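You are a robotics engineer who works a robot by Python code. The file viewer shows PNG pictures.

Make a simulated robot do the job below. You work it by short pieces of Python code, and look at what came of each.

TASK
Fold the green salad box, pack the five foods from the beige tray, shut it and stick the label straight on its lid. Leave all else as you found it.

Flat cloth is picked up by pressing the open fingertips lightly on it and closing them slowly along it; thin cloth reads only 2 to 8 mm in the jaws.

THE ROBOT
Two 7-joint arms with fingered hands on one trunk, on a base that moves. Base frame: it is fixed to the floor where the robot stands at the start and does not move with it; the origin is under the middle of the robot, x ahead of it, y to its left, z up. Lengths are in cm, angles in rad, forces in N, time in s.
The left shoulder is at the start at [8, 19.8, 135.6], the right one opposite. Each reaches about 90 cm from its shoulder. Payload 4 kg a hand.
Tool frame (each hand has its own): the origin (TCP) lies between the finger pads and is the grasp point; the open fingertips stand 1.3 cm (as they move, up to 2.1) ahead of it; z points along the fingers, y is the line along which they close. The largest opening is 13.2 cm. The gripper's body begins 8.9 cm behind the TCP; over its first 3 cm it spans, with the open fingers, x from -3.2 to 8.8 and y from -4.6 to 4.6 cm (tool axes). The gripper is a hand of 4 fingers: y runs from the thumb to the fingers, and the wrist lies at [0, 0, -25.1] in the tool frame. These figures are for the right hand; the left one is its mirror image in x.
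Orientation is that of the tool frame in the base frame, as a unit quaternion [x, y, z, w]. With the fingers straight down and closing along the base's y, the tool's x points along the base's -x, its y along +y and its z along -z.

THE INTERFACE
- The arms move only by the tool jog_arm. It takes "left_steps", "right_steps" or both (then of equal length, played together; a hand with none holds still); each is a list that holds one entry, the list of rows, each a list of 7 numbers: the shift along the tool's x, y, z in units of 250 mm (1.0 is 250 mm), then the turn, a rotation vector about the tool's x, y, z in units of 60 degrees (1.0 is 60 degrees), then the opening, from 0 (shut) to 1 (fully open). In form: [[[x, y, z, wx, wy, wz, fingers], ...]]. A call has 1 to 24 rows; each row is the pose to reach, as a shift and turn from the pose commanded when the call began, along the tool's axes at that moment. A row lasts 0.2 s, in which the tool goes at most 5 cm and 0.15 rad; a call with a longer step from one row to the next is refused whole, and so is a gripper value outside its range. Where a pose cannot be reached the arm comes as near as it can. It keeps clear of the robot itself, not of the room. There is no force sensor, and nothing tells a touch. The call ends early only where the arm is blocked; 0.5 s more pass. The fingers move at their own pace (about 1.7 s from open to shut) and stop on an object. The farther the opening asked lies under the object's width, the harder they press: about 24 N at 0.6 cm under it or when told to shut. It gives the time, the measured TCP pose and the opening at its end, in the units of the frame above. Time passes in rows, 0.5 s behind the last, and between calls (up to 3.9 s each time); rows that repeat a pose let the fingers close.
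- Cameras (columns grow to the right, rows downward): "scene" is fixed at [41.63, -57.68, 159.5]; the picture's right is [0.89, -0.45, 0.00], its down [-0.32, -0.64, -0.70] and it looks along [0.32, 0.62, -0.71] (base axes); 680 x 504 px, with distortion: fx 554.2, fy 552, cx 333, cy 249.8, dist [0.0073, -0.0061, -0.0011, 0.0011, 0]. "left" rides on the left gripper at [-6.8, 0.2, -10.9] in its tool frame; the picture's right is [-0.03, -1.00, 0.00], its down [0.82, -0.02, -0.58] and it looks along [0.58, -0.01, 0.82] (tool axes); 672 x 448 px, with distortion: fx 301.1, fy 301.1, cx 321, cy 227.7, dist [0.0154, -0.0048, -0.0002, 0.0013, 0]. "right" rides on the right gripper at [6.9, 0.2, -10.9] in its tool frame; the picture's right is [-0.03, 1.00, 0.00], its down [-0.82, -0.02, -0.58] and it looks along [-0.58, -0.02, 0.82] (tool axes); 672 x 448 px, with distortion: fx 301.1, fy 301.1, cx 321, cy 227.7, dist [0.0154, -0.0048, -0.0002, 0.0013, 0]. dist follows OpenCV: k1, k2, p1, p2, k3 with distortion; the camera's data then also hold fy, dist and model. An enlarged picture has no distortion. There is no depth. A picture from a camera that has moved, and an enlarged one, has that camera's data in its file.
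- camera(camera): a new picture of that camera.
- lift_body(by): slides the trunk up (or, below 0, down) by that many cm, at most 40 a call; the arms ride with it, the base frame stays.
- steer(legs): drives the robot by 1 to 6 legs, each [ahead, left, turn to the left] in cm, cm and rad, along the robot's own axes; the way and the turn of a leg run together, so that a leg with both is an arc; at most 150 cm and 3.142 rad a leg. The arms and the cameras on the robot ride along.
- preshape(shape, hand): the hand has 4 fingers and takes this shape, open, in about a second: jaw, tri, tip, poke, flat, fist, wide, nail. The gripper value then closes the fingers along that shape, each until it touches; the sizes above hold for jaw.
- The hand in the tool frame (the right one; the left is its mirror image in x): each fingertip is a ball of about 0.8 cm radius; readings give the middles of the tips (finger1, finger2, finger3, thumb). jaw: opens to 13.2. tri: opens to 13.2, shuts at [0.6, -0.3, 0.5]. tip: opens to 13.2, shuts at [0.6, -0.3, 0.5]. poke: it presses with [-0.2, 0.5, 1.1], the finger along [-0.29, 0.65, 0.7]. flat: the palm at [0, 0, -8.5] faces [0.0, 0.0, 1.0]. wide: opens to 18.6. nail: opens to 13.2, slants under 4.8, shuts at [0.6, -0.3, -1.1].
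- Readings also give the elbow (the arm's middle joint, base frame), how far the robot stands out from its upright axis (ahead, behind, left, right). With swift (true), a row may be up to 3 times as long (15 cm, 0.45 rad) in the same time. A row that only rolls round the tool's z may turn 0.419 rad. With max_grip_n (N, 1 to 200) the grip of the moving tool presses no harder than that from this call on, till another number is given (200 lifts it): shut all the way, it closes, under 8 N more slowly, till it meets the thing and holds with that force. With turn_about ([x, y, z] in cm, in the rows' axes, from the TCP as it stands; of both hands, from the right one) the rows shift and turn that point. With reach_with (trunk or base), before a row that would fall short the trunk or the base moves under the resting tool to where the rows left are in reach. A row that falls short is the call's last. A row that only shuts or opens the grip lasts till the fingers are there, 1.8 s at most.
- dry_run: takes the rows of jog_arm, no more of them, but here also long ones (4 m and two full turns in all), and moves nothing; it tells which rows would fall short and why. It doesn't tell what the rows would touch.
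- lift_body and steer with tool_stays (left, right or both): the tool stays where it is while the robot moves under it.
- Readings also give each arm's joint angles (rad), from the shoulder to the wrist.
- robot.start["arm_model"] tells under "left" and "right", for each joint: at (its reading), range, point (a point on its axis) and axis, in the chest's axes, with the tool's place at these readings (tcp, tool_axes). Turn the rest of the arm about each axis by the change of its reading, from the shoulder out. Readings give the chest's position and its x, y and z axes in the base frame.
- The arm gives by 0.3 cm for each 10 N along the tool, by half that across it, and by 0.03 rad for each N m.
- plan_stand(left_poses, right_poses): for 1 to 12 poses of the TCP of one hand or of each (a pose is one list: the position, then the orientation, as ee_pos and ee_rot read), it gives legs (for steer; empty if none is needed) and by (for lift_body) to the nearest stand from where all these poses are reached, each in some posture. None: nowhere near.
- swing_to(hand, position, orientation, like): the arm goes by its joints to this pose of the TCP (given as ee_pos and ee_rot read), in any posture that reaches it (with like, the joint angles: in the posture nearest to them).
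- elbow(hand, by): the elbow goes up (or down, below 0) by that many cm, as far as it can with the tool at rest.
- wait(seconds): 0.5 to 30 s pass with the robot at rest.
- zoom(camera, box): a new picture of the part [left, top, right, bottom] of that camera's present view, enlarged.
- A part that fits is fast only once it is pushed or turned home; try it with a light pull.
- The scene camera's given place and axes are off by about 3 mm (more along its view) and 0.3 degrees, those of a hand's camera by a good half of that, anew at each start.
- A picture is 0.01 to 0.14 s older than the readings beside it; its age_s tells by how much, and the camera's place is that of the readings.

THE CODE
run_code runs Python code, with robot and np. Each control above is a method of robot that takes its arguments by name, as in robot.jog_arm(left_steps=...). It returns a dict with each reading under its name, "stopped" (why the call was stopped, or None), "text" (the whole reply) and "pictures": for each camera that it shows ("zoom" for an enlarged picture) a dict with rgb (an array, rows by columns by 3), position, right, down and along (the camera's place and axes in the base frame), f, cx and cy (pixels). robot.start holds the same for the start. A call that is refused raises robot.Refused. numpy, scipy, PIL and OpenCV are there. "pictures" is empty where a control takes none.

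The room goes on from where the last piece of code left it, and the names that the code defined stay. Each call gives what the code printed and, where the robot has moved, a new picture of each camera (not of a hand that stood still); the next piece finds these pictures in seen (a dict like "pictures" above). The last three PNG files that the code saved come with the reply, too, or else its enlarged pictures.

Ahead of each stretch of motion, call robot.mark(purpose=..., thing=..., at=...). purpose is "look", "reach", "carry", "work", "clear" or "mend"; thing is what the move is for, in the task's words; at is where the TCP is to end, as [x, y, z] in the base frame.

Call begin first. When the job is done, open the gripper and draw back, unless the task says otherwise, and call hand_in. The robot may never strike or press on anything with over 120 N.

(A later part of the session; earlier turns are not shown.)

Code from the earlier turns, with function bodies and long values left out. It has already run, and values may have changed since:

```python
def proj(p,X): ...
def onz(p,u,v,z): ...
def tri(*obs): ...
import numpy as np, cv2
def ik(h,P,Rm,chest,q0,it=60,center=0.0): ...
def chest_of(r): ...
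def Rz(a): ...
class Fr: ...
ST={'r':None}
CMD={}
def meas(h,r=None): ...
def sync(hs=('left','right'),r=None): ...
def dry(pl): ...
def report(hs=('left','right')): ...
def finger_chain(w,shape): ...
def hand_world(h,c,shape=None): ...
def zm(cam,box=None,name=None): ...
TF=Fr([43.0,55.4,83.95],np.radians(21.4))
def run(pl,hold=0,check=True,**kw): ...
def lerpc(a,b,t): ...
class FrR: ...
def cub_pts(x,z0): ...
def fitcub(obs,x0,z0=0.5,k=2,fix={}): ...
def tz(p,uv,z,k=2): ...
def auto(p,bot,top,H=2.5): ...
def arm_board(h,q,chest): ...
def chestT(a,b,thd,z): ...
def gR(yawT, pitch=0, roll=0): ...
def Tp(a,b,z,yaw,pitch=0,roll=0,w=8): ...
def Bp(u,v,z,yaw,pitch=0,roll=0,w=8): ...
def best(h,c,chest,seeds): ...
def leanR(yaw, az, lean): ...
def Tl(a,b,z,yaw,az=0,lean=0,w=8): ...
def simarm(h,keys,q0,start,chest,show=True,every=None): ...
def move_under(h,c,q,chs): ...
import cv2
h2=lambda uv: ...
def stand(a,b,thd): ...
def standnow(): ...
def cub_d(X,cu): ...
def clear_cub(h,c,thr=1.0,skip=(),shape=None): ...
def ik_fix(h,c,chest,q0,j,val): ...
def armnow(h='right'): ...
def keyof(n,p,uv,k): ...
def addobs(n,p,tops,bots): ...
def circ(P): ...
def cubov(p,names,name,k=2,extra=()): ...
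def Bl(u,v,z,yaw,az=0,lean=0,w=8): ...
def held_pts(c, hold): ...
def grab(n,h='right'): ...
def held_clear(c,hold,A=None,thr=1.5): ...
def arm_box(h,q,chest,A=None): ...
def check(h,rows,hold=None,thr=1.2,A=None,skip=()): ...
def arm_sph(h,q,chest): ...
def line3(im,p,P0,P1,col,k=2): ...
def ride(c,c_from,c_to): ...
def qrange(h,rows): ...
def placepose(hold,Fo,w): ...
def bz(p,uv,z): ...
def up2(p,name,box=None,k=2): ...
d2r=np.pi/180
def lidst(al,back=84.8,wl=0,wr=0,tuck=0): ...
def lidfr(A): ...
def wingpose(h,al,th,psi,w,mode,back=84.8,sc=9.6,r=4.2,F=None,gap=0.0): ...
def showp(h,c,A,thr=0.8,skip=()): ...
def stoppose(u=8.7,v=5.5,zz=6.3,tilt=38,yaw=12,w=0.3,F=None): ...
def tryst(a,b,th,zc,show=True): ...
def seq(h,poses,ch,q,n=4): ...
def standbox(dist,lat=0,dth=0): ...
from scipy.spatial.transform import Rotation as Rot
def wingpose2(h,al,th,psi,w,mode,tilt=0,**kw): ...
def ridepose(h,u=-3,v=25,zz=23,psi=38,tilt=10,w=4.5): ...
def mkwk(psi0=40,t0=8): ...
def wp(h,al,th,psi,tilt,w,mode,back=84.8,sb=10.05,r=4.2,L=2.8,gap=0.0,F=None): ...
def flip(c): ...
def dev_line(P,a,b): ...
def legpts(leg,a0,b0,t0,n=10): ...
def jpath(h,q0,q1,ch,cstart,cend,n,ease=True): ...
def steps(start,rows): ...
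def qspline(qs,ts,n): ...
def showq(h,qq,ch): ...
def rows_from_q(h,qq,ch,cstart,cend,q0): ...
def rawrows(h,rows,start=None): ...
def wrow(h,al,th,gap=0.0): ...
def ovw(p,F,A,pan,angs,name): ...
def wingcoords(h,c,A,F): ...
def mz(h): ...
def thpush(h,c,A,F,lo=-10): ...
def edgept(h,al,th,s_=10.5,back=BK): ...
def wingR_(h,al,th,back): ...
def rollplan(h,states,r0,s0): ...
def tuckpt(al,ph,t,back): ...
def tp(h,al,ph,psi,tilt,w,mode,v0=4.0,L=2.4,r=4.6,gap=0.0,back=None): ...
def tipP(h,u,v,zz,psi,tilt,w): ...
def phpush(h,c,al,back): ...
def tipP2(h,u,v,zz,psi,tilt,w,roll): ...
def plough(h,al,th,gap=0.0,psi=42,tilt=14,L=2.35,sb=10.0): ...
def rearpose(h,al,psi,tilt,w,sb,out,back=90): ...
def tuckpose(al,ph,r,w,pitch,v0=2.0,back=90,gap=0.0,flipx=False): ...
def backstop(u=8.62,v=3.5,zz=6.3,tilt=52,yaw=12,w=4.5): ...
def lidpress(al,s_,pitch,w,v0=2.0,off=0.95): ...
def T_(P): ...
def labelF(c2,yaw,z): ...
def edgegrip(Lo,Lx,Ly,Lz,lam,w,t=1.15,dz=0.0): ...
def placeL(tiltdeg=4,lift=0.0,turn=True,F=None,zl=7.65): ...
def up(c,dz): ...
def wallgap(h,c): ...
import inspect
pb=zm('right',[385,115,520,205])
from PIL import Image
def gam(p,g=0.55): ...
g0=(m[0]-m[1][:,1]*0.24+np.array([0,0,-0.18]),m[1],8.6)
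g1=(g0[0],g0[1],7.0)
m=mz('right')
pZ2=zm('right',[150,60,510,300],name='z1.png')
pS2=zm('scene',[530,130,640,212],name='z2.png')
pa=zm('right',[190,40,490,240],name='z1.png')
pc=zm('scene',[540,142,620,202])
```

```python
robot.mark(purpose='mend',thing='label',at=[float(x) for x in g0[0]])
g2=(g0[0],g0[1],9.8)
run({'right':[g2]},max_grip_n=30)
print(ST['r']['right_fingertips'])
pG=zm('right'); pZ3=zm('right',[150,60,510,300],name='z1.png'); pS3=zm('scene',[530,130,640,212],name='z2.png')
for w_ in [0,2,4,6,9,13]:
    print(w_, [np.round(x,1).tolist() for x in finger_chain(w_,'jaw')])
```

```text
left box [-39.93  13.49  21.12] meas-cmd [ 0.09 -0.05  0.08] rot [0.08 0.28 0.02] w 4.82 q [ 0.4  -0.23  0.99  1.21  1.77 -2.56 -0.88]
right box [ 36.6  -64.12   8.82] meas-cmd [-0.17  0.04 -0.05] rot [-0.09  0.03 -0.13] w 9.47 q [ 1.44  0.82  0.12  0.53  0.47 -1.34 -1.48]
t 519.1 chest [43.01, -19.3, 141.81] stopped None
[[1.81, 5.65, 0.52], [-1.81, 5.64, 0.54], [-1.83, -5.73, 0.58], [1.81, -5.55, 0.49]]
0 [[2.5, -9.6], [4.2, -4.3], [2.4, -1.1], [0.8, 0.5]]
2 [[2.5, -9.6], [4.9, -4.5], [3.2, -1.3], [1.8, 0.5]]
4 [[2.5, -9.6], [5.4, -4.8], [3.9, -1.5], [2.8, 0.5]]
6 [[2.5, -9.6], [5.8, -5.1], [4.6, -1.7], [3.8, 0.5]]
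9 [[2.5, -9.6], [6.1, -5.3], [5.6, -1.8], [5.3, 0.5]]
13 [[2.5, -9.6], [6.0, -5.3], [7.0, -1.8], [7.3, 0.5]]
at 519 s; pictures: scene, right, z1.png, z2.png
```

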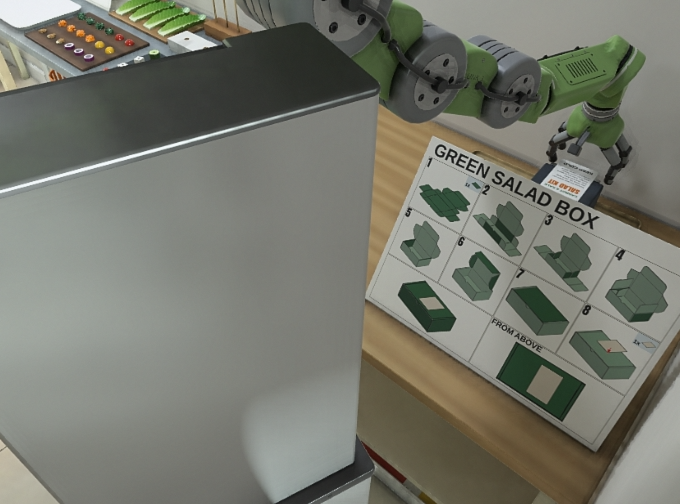

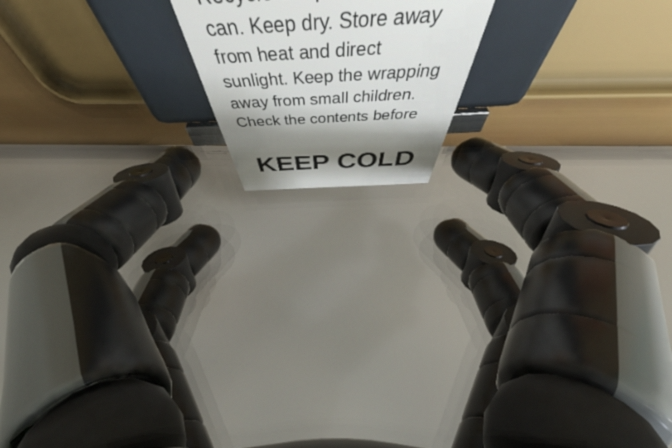

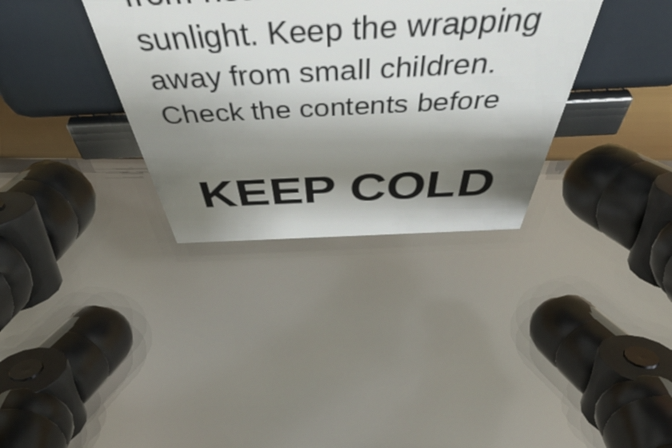

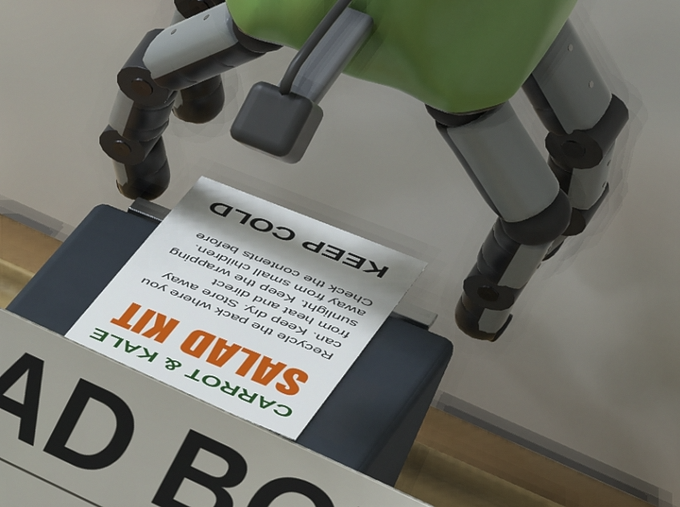

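```python
for z_ in (8.3,8.5,8.6):
    a1=tz(pZ3,(178,243),z_,1); a2=tz(pZ3,(521,229),z_,1); a3=tz(pZ3,(82,0),z_,1); a4=tz(pZ3,(603,0),z_,1)
    print(z_,np.round(a1,2),np.round(a2,2),round(np.linalg.norm(a1-a2),2),np.round([np.degrees(np.arctan2(*(a1-a3)[[1,0]])),np.degrees(np.arctan2(*(a2-a4)[[1,0]])),np.degrees(np.arctan2(-(a2-a1)[0],(a2-a1)[1]))],1))
for uv in [(201,176),(428,262),(134,198),(437,316)]:
    print(np.round(tz(pS3,uv,7.93,1),2))
for uv in [(215,180),(436,268)]:
    print('before',np.round(tz(pS3,uv,7.93,1),2))
print('TF',TF.o,TF.th/d2r)
qn=np.array(ST['r']['right_joint angles']); chn=chest_of(ST['r'])
X_,rr_,L_=arm_sph('right',qn,chn)
for x_,r_,l_ in zip(X_,rr_,L_): print(l_,np.round(T_(x_),1),r_)
print(standnow())
```

```text
8.3 [ 58.35 -84.63   8.3 ] [ 57.91 -77.05   8.3 ] 7.59 [3.9 3.1 3.3]
8.5 [ 58.13 -84.56   8.5 ] [ 57.7  -77.16   8.5 ] 7.41 [3.9 3.1 3.3]
8.6 [ 58.02 -84.52   8.6 ] [ 57.59 -77.21   8.6 ] 7.32 [3.9 3.1 3.3]
[ 58.28 -77.34   7.93]
[ 58.77 -84.92   7.93]
[ 55.66 -76.24   7.93]
[ 56.26 -86.29   7.93]
before [ 58.38 -77.79   7.93]
before [ 58.64 -85.24   7.93]
TF [43.   55.4  83.95] 21.4
up1 [ -5.9 -69.2  57.8] 7.5
up1 [ -2. -70.  54.] 7.333333333333333
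up1 [  2.  -70.9  50.2] 7.166666666666667
up1 [  6.  -71.8  46.3] 7.0
up2 [  6.  -71.8  46.3] 6.5
up2 [ 11.1 -73.   44. ] 6.15
up2 [ 16.2 -74.1  41.6] 5.8
up2 [ 21.3 -75.3  39.3] 5.45
elb [ 24.  -75.9  37.9] 4.5
elb [ 25.6 -76.2  37.1] 4.4625
elb [ 27.2 -76.6  36.3] 4.425
elb [ 28.8 -77.   35.5] 4.387499999999999
elb [ 30.4 -77.3  34.7] 4.35
fore [ 30.4 -77.3  34.7] 4.0
fore [ 32.2 -77.7  34.5] 3.9909090909090907
fore [ 34.1 -78.2  34.3] 3.981818181818182
fore [ 35.9 -78.6  34.1] 3.9727272727272727
fore [ 37.7 -79.   33.9] 3.9636363636363634
fore [ 39.6 -79.4  33.7] 3.9545454545454546
fore [ 41.4 -79.8  33.5] 3.9454545454545453
fore [ 43.2 -80.2  33.3] 3.9363636363636365
fore [ 45.  -80.6  33.1] 3.9272727272727272
fore [ 46.9 -81.   33. ] 3.918181818181818
fore [ 48.7 -81.4  32.8] 3.909090909090909
fore [ 50.5 -81.9  32.6] 3.9
wr [ 50.5 -81.9  32.6] 5.2
wr [ 51.8 -81.8  29.1] 4.8
wr [ 53.1 -81.8  25.6] 4.4
wr [ 54.3 -81.7  22.1] 4.0
stand [-27.63 -69.64] 69.3 chest z 141.81 R shoulder [ -5.9 -69.1  57.8] L shoulder [-43.1 -55.3  57.9]
None
at 519 s; pictures: none, as the robot has not moved
```

```python
import linecache,re
ks=sorted([k for k in linecache.cache if re.match(r'code\d+',k)],key=lambda s:int(s[4:]))
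print(len(ks),ks[:3],ks[-3:])
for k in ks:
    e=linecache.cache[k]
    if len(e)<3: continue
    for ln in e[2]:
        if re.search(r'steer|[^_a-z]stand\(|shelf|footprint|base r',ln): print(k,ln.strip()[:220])
pL=zm('left',name='l.png')
```

```text
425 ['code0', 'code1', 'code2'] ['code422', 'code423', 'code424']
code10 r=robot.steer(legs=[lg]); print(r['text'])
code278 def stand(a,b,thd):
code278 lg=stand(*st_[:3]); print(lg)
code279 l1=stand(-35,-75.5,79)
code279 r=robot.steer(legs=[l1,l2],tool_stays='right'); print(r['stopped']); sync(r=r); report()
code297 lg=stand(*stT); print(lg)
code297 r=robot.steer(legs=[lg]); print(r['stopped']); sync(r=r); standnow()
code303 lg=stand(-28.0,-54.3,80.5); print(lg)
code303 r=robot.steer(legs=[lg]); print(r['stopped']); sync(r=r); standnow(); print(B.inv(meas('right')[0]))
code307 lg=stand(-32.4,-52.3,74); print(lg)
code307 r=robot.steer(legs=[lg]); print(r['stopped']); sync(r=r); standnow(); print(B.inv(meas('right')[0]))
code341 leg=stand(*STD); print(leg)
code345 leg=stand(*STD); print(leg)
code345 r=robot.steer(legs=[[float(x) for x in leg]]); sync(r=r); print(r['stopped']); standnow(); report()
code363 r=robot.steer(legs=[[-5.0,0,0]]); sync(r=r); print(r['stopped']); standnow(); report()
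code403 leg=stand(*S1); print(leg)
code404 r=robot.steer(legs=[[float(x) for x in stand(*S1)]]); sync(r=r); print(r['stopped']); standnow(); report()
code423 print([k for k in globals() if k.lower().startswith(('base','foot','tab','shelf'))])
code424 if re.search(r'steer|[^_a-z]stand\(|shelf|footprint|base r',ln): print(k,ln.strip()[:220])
at 519 s; pictures: l.png
```

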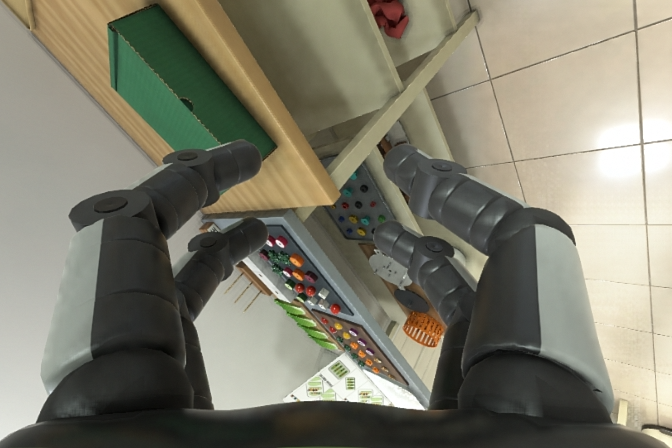

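```python
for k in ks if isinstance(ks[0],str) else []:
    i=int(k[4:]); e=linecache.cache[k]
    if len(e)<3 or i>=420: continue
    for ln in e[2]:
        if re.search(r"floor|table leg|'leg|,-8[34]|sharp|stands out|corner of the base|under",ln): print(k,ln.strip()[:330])
up2(pL,'l.png',[230,0,672,300],3)
zm('scene',[300,330,540,504],name='z1.png')
print(np.round(TF.inv(np.array(pL['position'])),1))
```

```text
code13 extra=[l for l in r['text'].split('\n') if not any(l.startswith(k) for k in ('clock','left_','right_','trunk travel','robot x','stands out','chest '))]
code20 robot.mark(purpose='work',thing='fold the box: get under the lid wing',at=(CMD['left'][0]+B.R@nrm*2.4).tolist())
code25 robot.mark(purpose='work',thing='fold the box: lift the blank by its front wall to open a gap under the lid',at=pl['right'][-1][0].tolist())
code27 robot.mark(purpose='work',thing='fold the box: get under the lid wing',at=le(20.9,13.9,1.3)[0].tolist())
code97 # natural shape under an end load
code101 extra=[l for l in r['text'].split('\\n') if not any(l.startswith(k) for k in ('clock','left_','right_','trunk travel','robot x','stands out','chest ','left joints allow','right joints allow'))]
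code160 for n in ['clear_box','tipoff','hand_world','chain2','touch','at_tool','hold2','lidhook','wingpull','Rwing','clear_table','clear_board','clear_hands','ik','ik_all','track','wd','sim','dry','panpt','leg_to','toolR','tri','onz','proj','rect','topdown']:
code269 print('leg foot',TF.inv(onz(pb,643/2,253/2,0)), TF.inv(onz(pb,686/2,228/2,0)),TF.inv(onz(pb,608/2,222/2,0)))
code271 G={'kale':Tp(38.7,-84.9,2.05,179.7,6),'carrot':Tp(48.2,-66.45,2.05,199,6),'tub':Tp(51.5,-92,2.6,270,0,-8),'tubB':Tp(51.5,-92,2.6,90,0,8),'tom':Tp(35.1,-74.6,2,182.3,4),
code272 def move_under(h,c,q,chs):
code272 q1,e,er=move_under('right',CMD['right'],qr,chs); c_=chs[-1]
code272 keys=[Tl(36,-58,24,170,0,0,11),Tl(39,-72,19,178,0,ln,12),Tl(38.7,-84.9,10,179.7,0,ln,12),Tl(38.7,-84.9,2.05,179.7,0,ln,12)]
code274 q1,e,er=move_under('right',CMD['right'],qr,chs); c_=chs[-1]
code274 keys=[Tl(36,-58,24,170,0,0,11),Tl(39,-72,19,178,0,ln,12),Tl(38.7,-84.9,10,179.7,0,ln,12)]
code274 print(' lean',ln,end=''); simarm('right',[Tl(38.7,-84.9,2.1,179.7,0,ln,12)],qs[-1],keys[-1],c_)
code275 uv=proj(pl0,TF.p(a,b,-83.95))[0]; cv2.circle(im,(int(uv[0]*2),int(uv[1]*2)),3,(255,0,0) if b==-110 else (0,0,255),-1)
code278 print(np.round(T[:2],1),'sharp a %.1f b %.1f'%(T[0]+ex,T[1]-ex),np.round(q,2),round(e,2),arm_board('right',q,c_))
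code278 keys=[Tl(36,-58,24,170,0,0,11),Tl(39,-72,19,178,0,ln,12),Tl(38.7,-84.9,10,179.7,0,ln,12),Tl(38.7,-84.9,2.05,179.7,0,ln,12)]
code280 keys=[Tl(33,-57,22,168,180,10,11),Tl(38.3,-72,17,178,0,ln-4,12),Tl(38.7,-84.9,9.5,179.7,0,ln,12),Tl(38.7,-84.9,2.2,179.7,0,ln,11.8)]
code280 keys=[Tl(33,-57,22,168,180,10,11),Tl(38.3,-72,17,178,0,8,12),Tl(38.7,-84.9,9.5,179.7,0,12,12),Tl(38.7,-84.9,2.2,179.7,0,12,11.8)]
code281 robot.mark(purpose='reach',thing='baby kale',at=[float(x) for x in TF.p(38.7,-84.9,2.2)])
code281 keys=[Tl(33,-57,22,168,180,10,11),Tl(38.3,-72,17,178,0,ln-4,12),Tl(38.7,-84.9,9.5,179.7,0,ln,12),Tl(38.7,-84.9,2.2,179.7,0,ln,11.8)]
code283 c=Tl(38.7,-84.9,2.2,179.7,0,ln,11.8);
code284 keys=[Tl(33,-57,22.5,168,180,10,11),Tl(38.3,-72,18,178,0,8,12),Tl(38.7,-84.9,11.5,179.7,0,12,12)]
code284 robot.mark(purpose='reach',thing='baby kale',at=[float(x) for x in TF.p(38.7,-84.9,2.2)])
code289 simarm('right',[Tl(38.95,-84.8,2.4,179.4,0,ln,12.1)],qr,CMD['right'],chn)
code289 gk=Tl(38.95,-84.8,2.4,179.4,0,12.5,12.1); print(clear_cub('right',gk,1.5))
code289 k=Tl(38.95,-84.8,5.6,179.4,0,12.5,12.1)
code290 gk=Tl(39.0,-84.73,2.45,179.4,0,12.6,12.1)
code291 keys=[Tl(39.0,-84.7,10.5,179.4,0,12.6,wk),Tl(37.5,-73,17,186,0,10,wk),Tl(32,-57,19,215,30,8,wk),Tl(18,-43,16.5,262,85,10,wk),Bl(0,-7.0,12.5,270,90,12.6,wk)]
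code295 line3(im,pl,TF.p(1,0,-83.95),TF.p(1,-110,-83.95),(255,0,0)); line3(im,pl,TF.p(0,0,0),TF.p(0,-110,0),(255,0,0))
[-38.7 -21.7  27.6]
at 519 s; pictures: l.png, z1.png
```

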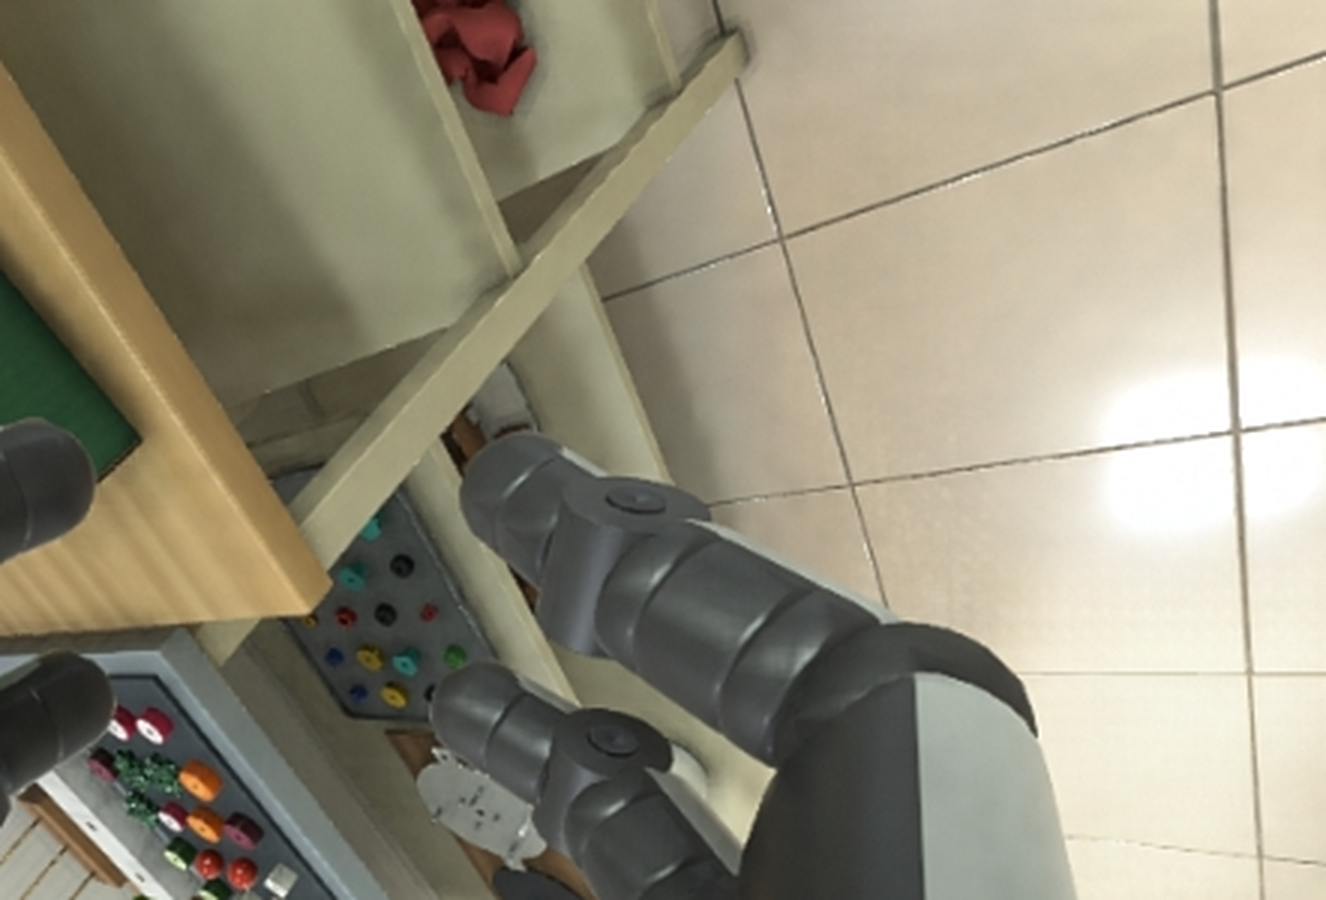

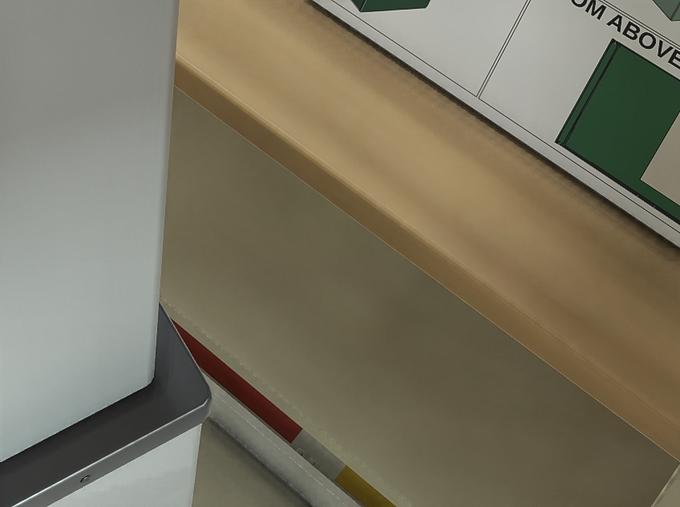

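```python
lyaw=3.3; fe=np.array([58.3,-81.08]); LZ=8.2
EF=Fr(TF.o+TF.R@np.array([fe[0],fe[1],LZ]),TF.th+lyaw*d2r)   # origin: middle of the free edge; x toward the wall
def scoop(bx,bzz,thd,w,F=None,y0=0.0):
    """wall-side fingertip centres at (bx,bzz) in the edge frame; hand leans by thd toward the wall"""
    F=F or EF; th=thd*d2r
    y=np.array([np.cos(th),0,-np.sin(th)]); z=np.array([-np.sin(th),0,-np.cos(th)]); x=np.cross(y,z)
    T=np.array([bx,y0,bzz])-y*(w/2+0.8)-z*0.5
    return (F.o+F.R@T,F.R@np.column_stack([x,y,z]),w)
keys=[(1.25,-1.3,9.5,13.2),(0.75,-0.2,8.5,12.6),(0.2,0.9,7,11),(-0.7,1.8,5,8),(-1.6,2.4,3,4),(-2.0,2.5,2,0.0)]
for dz in (-8,-10,-12,-14):
    ch=(chn[0]+np.array([0,0,dz]),chn[1]); q=np.array([1.43,1.0,0.05,0.3,0.4,-1.7,0.1]); print('trunk',dz)
    for k in keys:
        c=scoop(*k); q,e,er=ik('right',c[0],c[1],ch,q)
        X_,rr_,L_=arm_sph('right',q,ch); wa=63-max(TF.inv(x)[0]+r for x,r in zip(X_,rr_))
        rb=EF.inv(c[0]+c[1]@np.array([0,-(k[3]/2+0.8),0.5]))
        print('  ',k,'wrist',T_(c[0]-25.1*c[1][:,2]),np.round(q,2),round(e,2),round(er,3),arm_board('right',q,ch),'wall',round(wa,1),wallgap('right',c),'front ball',np.round(rb[[0,2]],2))
print(np.round(TF.R.T@scoop(*keys[0])[1],2))
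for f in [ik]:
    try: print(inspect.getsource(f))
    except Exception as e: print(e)
```

```text
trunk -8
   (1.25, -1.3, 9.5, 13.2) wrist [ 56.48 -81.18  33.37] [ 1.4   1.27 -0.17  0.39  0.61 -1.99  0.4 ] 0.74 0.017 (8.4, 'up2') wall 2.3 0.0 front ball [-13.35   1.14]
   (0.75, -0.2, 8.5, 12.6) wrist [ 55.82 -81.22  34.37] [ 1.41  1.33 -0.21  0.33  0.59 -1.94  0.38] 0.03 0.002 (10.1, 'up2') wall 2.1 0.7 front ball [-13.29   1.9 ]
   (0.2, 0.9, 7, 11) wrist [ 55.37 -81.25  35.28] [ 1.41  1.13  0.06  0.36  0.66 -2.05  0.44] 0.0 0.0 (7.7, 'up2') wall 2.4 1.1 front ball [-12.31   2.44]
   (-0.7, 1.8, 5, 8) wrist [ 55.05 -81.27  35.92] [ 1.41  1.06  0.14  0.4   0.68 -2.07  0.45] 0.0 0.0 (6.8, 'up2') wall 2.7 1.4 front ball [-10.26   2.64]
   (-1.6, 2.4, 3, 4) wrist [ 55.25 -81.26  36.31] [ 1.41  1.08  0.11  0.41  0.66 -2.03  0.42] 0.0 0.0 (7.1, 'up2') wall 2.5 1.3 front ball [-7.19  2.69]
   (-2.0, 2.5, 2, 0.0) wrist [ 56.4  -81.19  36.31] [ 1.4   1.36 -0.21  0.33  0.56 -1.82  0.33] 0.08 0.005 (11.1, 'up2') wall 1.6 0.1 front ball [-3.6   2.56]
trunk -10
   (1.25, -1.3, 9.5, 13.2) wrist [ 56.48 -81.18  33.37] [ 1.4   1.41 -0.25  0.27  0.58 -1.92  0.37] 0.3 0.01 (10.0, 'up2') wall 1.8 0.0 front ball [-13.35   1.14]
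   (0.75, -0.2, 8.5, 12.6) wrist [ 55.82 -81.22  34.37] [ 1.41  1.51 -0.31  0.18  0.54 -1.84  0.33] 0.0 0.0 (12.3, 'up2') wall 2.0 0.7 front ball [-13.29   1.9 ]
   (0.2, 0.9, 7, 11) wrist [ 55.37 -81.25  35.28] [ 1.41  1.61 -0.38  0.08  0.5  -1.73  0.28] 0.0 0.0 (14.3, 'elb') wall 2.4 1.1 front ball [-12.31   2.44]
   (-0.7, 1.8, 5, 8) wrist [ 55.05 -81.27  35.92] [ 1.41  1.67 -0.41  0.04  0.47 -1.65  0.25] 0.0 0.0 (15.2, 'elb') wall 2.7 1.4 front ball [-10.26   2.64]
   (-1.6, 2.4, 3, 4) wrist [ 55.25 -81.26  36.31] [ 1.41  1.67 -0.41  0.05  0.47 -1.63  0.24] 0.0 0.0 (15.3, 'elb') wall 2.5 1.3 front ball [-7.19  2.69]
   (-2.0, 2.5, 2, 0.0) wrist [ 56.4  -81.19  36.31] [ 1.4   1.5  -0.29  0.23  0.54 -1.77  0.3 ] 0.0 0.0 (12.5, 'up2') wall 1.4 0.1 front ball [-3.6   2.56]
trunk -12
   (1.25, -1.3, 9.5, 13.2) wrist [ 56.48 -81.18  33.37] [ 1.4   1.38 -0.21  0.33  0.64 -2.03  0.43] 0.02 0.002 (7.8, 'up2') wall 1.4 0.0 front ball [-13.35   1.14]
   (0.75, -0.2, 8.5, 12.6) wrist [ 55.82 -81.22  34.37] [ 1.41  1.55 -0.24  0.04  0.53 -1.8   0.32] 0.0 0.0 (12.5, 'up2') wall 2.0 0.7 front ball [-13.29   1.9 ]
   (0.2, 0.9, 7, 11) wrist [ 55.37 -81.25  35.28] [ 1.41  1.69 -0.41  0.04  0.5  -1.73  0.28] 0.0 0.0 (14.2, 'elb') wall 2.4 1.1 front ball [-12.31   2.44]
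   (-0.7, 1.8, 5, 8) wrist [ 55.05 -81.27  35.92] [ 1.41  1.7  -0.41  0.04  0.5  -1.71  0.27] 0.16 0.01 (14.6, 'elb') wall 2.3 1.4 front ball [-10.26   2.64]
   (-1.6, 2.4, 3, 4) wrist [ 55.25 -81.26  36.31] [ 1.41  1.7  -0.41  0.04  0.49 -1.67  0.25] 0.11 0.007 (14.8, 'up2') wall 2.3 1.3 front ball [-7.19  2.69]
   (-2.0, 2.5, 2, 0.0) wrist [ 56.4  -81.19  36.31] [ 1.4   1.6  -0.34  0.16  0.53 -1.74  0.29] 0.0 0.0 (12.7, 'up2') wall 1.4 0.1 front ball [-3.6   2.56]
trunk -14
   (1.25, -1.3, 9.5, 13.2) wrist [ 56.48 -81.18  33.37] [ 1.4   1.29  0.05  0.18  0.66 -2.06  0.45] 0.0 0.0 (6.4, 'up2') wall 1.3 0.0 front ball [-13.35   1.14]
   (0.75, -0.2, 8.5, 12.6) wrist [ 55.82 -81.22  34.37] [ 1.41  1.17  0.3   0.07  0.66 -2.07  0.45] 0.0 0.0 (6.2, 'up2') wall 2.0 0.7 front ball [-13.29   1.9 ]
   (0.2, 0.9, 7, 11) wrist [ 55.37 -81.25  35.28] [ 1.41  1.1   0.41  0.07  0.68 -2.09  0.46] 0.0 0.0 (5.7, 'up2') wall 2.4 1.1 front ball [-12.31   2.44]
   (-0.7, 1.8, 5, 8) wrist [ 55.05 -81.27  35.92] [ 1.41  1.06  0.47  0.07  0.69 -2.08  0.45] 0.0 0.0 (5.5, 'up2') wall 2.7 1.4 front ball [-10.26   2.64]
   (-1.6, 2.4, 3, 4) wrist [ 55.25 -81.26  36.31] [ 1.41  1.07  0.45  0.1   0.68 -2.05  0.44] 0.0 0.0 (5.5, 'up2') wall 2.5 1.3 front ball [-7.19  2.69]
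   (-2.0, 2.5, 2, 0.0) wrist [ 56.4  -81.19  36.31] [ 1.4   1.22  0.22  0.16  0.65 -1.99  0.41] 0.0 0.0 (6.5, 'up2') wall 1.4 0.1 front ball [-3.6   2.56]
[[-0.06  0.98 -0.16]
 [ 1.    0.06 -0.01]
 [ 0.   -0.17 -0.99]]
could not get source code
at 519 s; pictures: none, as the robot has not moved
```

```python
for k in keys:
    c=scoop(*k); X_,rad,nm=hand_world('right',c); g=np.array([63-TF.inv(p)[0] for p in X_])-rad
    o={}
    for gi,ni in zip(g,nm): o[ni]=min(o.get(ni,99),round(float(gi),1))
    print(k,sorted(o.items(),key=lambda t:t[1])[:5])
c=mz('right'); X_,rad,nm=hand_world('right',c)
for x_,r_,n_ in zip(X_,rad,nm):
    tl=c[1].T@(x_-c[0])
    if tl[2]<-8: print(n_,np.round(tl,1),round(float(r_),1))
pW=zm('scene',[530,10,680,200],name='z1.png')
im=np.array(pW['rgb']).copy()
for zz in (-10,-14,-18,-22,-25.1,-28):
    for yy in (-6,-4,0,4,6):
        uv=np.ravel(proj(pW,c[0]+c[1]@np.array([0,yy,zz]))); cv2.circle(im,(int(uv[0]),int(uv[1])),2,(255,0,0) if yy==0 else (0,0,255),-1)
Image.fromarray(im).resize((im.shape[1]*2,im.shape[0]*2),Image.BICUBIC).save('z1.png')
```

```text
(1.25, -1.3, 9.5, 13.2) [('wrist', 0.0), ('mid+', 2.4), ('dist+', 2.4), ('tip+', 2.5), ('prox+', 2.7)]
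(0.75, -0.2, 8.5, 12.6) [('wrist', 0.7), ('prox+', 2.8), ('mid+', 2.8), ('dist+', 2.8), ('tip+', 3.0)]
(0.2, 0.9, 7, 11) [('wrist', 1.1), ('prox+', 2.6), ('mid+', 2.7), ('dist+', 3.2), ('tip+', 3.6)]
(-0.7, 1.8, 5, 8) [('wrist', 1.4), ('prox+', 2.4), ('mid+', 2.5), ('dist+', 3.7), ('palm', 4.1)]
(-1.6, 2.4, 3, 4) [('wrist', 1.3), ('prox+', 2.2), ('mid+', 2.2), ('palm', 3.6), ('dist+', 4.0)]
(-2.0, 2.5, 2, 0.0) [('wrist', 0.1), ('prox+', 1.9), ('mid+', 1.9), ('palm', 2.2), ('dist+', 4.0)]
prox+ [ 1.8  2.5 -9.6] 1.2
prox+ [ 1.8  3.4 -8.5] 1.2
prox- [ 1.8 -2.5 -9.6] 1.2
prox- [ 1.8 -3.4 -8.5] 1.2
prox+ [-1.8  2.5 -9.6] 1.2
prox+ [-1.8  3.4 -8.5] 1.2
prox- [-1.8 -2.5 -9.6] 1.2
prox- [-1.8 -3.4 -8.5] 1.2
palm [ -1.4  -2.5 -11. ] 2.2
palm [ -1.4   0.  -11. ] 2.2
palm [ -1.4   2.5 -11. ] 2.2
palm [  1.4  -2.5 -11. ] 2.2
palm [  1.4   0.  -11. ] 2.2
palm [  1.4   2.5 -11. ] 2.2
palm [ -1.4  -2.5 -14. ] 2.2
palm [ -1.4   0.  -14. ] 2.2
palm [ -1.4   2.5 -14. ] 2.2
palm [  1.4  -2.5 -14. ] 2.2
palm [  1.4   0.  -14. ] 2.2
palm [  1.4   2.5 -14. ] 2.2
cam [  5.2  -0.9 -10.6] 1.9
cam [  5.2   1.1 -10.6] 1.9
cam [  5.2   0.  -12.5] 1.9
cam [  7.3  -0.9 -10.6] 1.9
cam [  7.3   1.1 -10.6] 1.9
cam [  7.3   0.  -12.5] 1.9
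wrist [  0.   0. -17.] 4.6
wrist [ -0.  -0. -21.] 5.2
wrist [  0.    0.  -25.1] 6.5
at 519 s; pictures: z1.png
```

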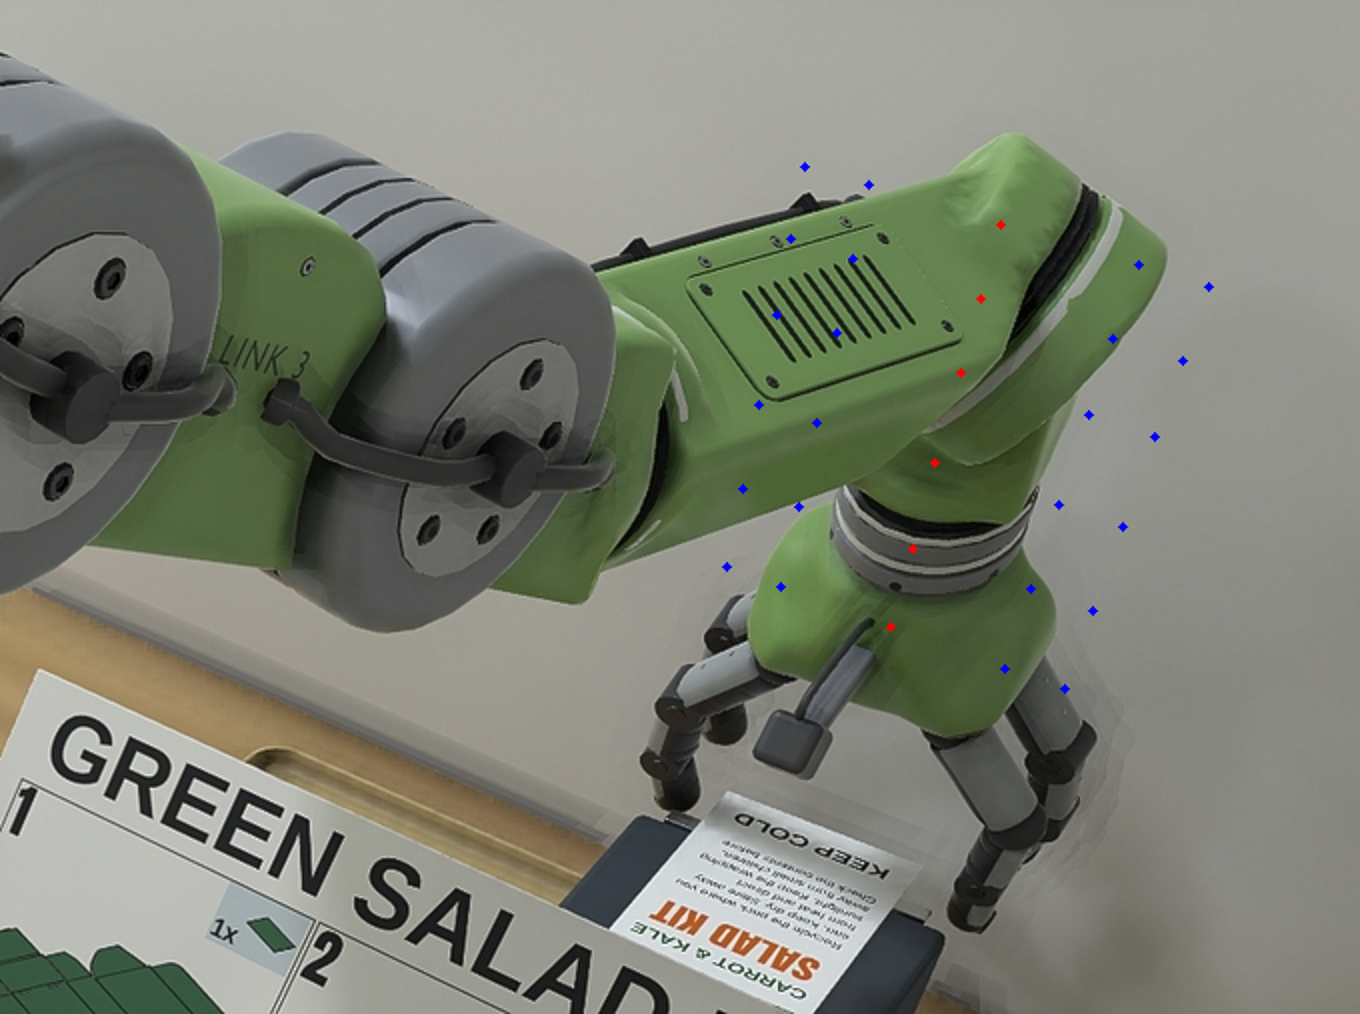

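```python
K0=scoop(1.2,-1.15,8.3,13.2)
HV=up(K0,14.0)
m=mz('right'); CMD['right']=(m[0],m[1],9.8); c0=CMD['right']
qn=np.array(ST['r']['right_joint angles']); chn=chest_of(ST['r'])
N=15; rows=[]
W0=c0[0]-25.1*c0[1][:,2]; W1=HV[0]-25.1*HV[1][:,2]
for i in range(1,N+1):
    s=i/N
    sr=np.interp(s,[0,0.07,0.2,1],[0,0.02,0.13,1]); sz=np.interp(s,[0,0.2,0.5,1],[0,0.3,0.66,1]); sa=np.interp(s,[0,0.2,0.5,1],[0,0.2,0.55,1])
    R_=lerpc(c0,HV,sr)[1]; W=W0+(W1-W0)*np.array([sa,sa,sz])
    rows.append((W+25.1*R_[:,2],R_,float(np.interp(s,[0,0.3,1],[9.8,10.2,13.2]))))
print(steps(c0,rows))
qs,es=seq('right',rows,chn,qn,2)
for c,q,e in zip(rows,qs,es):
    print(T_(c[0]), wallgap('right',c), arm_board('right',q,chn), np.round(q,2), round(e,2), clear_cub('right',c,2.0,skip=('wall','kale','tub','carrot','walnuts')))
print(dry({'right':rows}) if 'dry' in globals() else '')
```

```text
[1.44 0.12]
[ 59.11 -81.52  10.44] 1.2 (6.5, 'elb') [ 1.43  0.79  0.17  0.56  0.48 -1.41 -1.4 ] 0.0 {'disp': (1.27, 'tip-')}
[ 58.95 -82.    11.75] 0.9 (7.3, 'elb') [ 1.43  0.79  0.21  0.56  0.48 -1.47 -1.29] 0.0 {}
[ 58.74 -82.44  13.06] 0.6 (8.1, 'elb') [ 1.43  0.79  0.24  0.55  0.48 -1.53 -1.17] 0.0 {}
[ 58.35 -82.93  14.04] 0.4 (9.0, 'elb') [ 1.42  0.81  0.26  0.53  0.47 -1.58 -1.03] 0.0 {}
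[ 57.91 -83.32  15.04] 0.3 (9.9, 'up2') [ 1.42  0.82  0.28  0.5   0.47 -1.64 -0.89] 0.0 {}
[ 57.41 -83.61  16.06] 0.2 (10.8, 'up2') [ 1.42  0.85  0.3   0.47  0.47 -1.7  -0.75] 0.0 {}
[ 56.89 -83.79  17.1 ] 0.2 (11.8, 'up2') [ 1.42  0.87  0.32  0.43  0.48 -1.75 -0.61] 0.0 {}
[ 56.29 -83.87  17.92] 0.2 (12.8, 'up2') [ 1.42  0.89  0.33  0.39  0.49 -1.8  -0.48] 0.0 {}
[ 55.64 -83.84  18.5 ] 0.4 (13.8, 'up2') [ 1.42  0.92  0.34  0.35  0.5  -1.84 -0.34] 0.0 {}
[ 54.99 -83.7   19.11] 0.7 (14.8, 'up2') [ 1.41  0.95  0.35  0.31  0.52 -1.88 -0.21] 0.0 {}
[ 54.36 -83.45  19.75] 1.0 (15.9, 'up2') [ 1.41  0.98  0.35  0.26  0.53 -1.92 -0.08] 0.0 {}
[ 53.75 -83.09  20.42] 1.3 (16.9, 'up2') [ 1.41  1.02  0.34  0.2   0.56 -1.95  0.05] 0.0 {}
[ 53.2  -82.63  21.12] 1.3 (17.9, 'up2') [ 1.41  1.07  0.33  0.15  0.58 -1.98  0.17] 0.0 {}
[ 52.7  -82.07  21.85] 1.0 (19.1, 'up2') [ 1.41  1.13  0.29  0.1   0.61 -2.    0.3 ] 0.0 {}
[ 52.26 -81.43  22.61] 0.6 (20.3, 'up2') [ 1.41  1.2   0.24  0.06  0.63 -2.01  0.42] 0.0 {}
every row is in reach
right fingertips at the last pose, as now bent (base frame): [[125.7, 2.5, 105.3], [127.2, -0.7, 105.3], [116.9, -5.5, 106.9], [115.5, -2.2, 106.9]]
at 519 s; pictures: scene
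```

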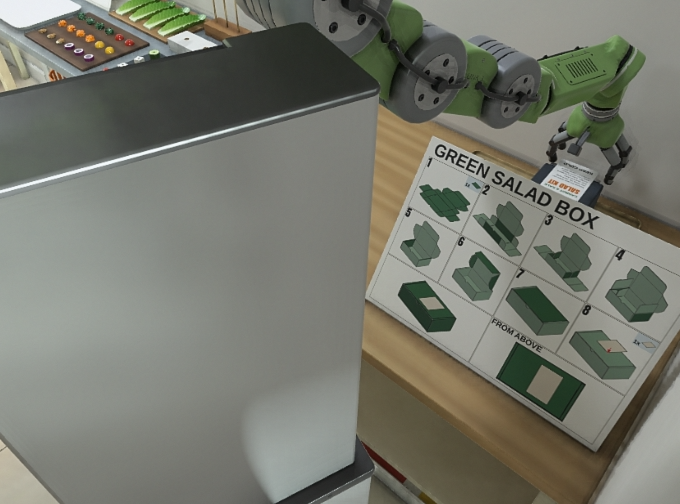

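```python
def tilt_roll(R0,R1,st,sr):
    z0,z1=R0[:,2],R1[:,2]; ax=np.cross(z0,z1); an=np.arctan2(np.linalg.norm(ax),z0@z1); ax=ax/np.linalg.norm(ax)
    Rt=Rot.from_rotvec(ax*an).as_matrix()@R0; roll=Rot.from_matrix(Rt.T@R1).as_rotvec()[2]
    return Rot.from_rotvec(ax*an*st).as_matrix()@R0@Rz(roll*sr)
rows=[]
for i in range(1,N+1):
    s=i/N
    st=np.interp(s,[0,0.07,0.2,0.55,1],[0,0.05,0.3,0.85,1]); sr=np.interp(s,[0,0.07,0.2,1],[0,0.0,0.09,1])
    sz=np.interp(s,[0,0.2,0.5,1],[0,0.33,0.66,1]); sa=np.interp(s,[0,0.2,0.55,1],[0,0.2,0.58,1])
    R_=tilt_roll(c0[1],HV[1],st,sr); W=W0+(W1-W0)*np.array([sa,sa,sz])
    rows.append((W+25.1*R_[:,2],R_,float(np.interp(s,[0,0.3,1],[9.8,10.2,13.2]))))
print(steps(c0,rows))
qs,es=seq('right',rows,chn,qn,2)
for c,q,e in zip(rows,qs,es):
    print(T_(c[0]), wallgap('right',c), arm_board('right',q,chn), np.round(q,2), round(e,2), clear_cub('right',c,2.0,skip=('wall','kale','tub','carrot','walnuts')))
```

```text
[1.73 0.13]
[ 58.72 -81.36  10.46] 1.4 (6.5, 'elb') [ 1.43  0.79  0.18  0.56  0.5  -1.44 -1.42] 0.0 {'disp': (1.15, 'tip-')}
[ 57.63 -81.39  11.65] 2.5 (7.4, 'elb') [ 1.43  0.78  0.23  0.55  0.52 -1.55 -1.3 ] 0.0 {'disp': (1.8, 'tip-')}
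[ 56.45 -81.43  12.91] 3.1 (8.4, 'elb') [ 1.43  0.78  0.28  0.53  0.55 -1.67 -1.18] 0.0 {}
[ 55.58 -81.45  13.78] 3.2 (9.3, 'elb') [ 1.42  0.79  0.31  0.5   0.57 -1.74 -1.02] 0.0 {}
[ 54.69 -81.47  14.71] 3.5 (10.4, 'up2') [ 1.42  0.81  0.34  0.45  0.59 -1.82 -0.87] 0.0 {}
[ 53.8  -81.49  15.7 ] 3.8 (11.4, 'up2') [ 1.42  0.83  0.37  0.41  0.61 -1.89 -0.71] 0.0 {}
[ 52.91 -81.51  16.77] 3.4 (12.6, 'up2') [ 1.42  0.85  0.4   0.35  0.63 -1.95 -0.56] 0.0 {}
[ 52.01 -81.53  17.69] 3.0 (13.9, 'up2') [ 1.42  0.88  0.41  0.29  0.65 -2.01 -0.41] 0.0 {}
[ 51.84 -81.52  18.4 ] 2.7 (14.9, 'up2') [ 1.42  0.92  0.41  0.25  0.65 -2.02 -0.29] 0.01 {}
[ 51.91 -81.51  19.09] 2.3 (15.8, 'up2') [ 1.41  0.95  0.41  0.21  0.65 -2.03 -0.17] 0.01 {}
[ 51.98 -81.49  19.79] 2.0 (16.6, 'up2') [ 1.41  0.99  0.39  0.17  0.65 -2.03 -0.05] 0.01 {}
[ 52.05 -81.48  20.49] 1.6 (17.4, 'up2') [ 1.41  1.03  0.37  0.14  0.65 -2.03  0.07] 0.01 {}
[ 52.12 -81.46  21.2 ] 1.3 (18.3, 'up2') [ 1.41  1.08  0.34  0.11  0.64 -2.02  0.19] 0.01 {}
[ 52.19 -81.44  21.9 ] 1.0 (19.2, 'up2') [ 1.41  1.14  0.3   0.08  0.64 -2.02  0.3 ] 0.0 {}
[ 52.26 -81.43  22.61] 0.6 (20.2, 'up2') [ 1.41  1.2   0.24  0.07  0.64 -2.02  0.42] 0.0 {}
at 519 s; pictures: none, as the robot has not moved
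```

```python
robot.mark(purpose='mend',thing='label',at=[float(x) for x in HV[0]])
run({'right':rows})
qn=np.array(ST['r']['right_joint angles']); chn=chest_of(ST['r']); m=mz('right')
print(arm_board('right',qn,chn), arm_board('right',qn,(chn[0]-[0,0,12],chn[1])), wallgap('right',m))
print(np.round(EF.inv(m[0]),2),np.round(EF.inv(HV[0]),2))
for t_ in ST['r']['right_fingertips']: print(np.round(EF.inv(m[0]+m[1]@np.array(t_)),2))
pH2=zm('right'); up2(pH2,'h2.png',[0,0,672,448],2)
```

```text
left box [-39.93  13.49  21.12] meas-cmd [ 0.09 -0.05  0.08] rot [0.08 0.28 0.02] w 4.82 q [ 0.4  -0.23  0.99  1.21  1.77 -2.56 -0.88]
right box [ 29.94 -63.19  22.32] meas-cmd [-0.07 -0.04 -0.09] rot [ 0.45 -0.15 -0.01] w 13.03 q [ 1.41  1.24  0.2   0.04  0.62 -1.98  0.4 ]
t 522.6 chest [43.1, -19.38, 141.91] stopped None
(20.8, 'up2') (8.9, 'up2') 0.7
[-6.12 -0.05 14.32] [-6.05 -0.   14.41]
[ 1.1   1.83 12.79]
[ 1.11 -1.79 12.74]
[-13.53  -1.86  14.85]
[-13.5    1.68  14.86]
at 523 s; pictures: scene, right, h2.png
```

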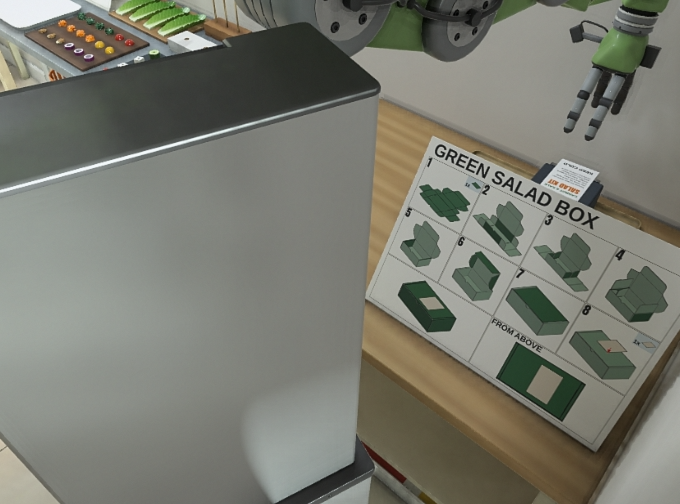

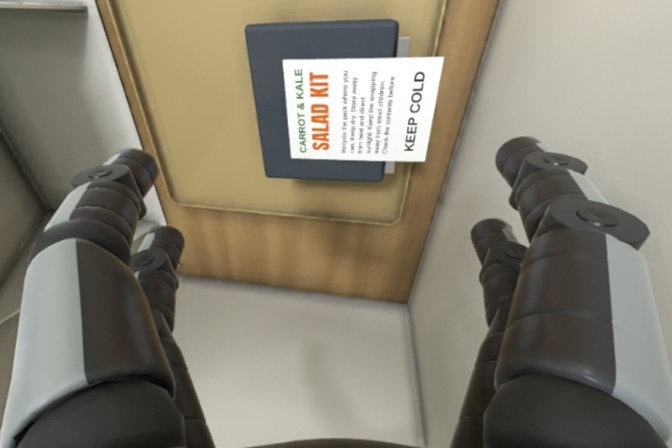

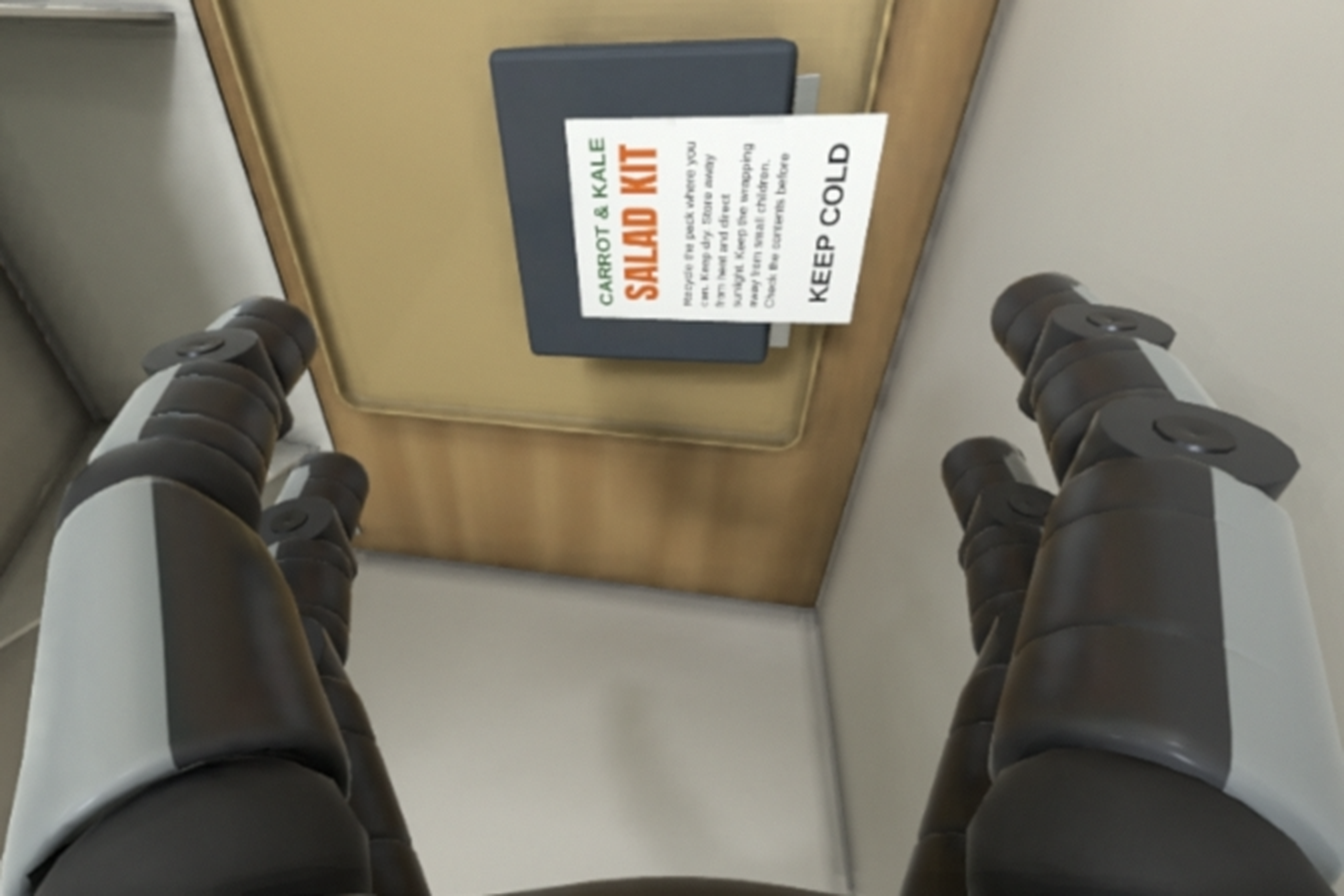

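```python
for z_ in (8.2,8.4,8.6):
    cs=[EF.inv(onz(pH2,(u+.5)/2-.5,(v+.5)/2-.5,83.95+z_)) for u,v in [(887,114),(850,323),(565,119),(582,317)]]
    print(z_,np.round(cs,2)[:,:2].tolist())
print('left tcp',T_(meas('left')[0]))
robot.mark(purpose='reach',thing='label',at=[float(x) for x in K0[0]])
r=robot.lift_body(by=-12); print(r['stopped']); sync(r=r); report()
qn=np.array(ST['r']['right_joint angles']); chn=chest_of(ST['r']); m=mz('right')
print(arm_board('right',qn,chn), wallgap('right',m))
for t_ in ST['r']['right_fingertips']: print(np.round(EF.inv(m[0]+m[1]@np.array(t_)),2))
pH3=zm('right'); up2(pH3,'h2.png',[0,0,672,448],2)
pS4=zm('scene',[520,120,640,210],name='z2.png')
```

```text
8.2 [[0.46, 4.01], [0.5, -3.64], [-11.06, 4.03], [-11.08, -3.72]]
8.4 [[0.42, 4.03], [0.46, -3.56], [-11.0, 4.05], [-11.02, -3.64]]
8.6 [[0.38, 4.05], [0.42, -3.48], [-10.95, 4.07], [-10.97, -3.56]]
left tcp [-28.77 -16.64  21.32]
None
left box [-39.98  13.54   9.16] meas-cmd [0. 0. 0.] rot [0. 0. 0.] w 4.83 q [ 0.4  -0.21  0.96  1.23  1.77 -2.56 -0.88]
right box [ 29.94 -63.25  10.49] meas-cmd [0. 0. 0.] rot [0. 0. 0.] w 13.03 q [ 1.41  1.23  0.19  0.06  0.62 -1.99  0.4 ]
t 524.5 chest [42.97, -19.33, 130.11] stopped None
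(8.9, 'up2') 0.8
[1.1  1.78 0.97]
[ 1.13 -1.84  0.93]
[-13.53  -1.95   3.01]
[-13.5    1.59   3.01]
at 525 s; pictures: scene, right, left, h2.png, z2.png
```

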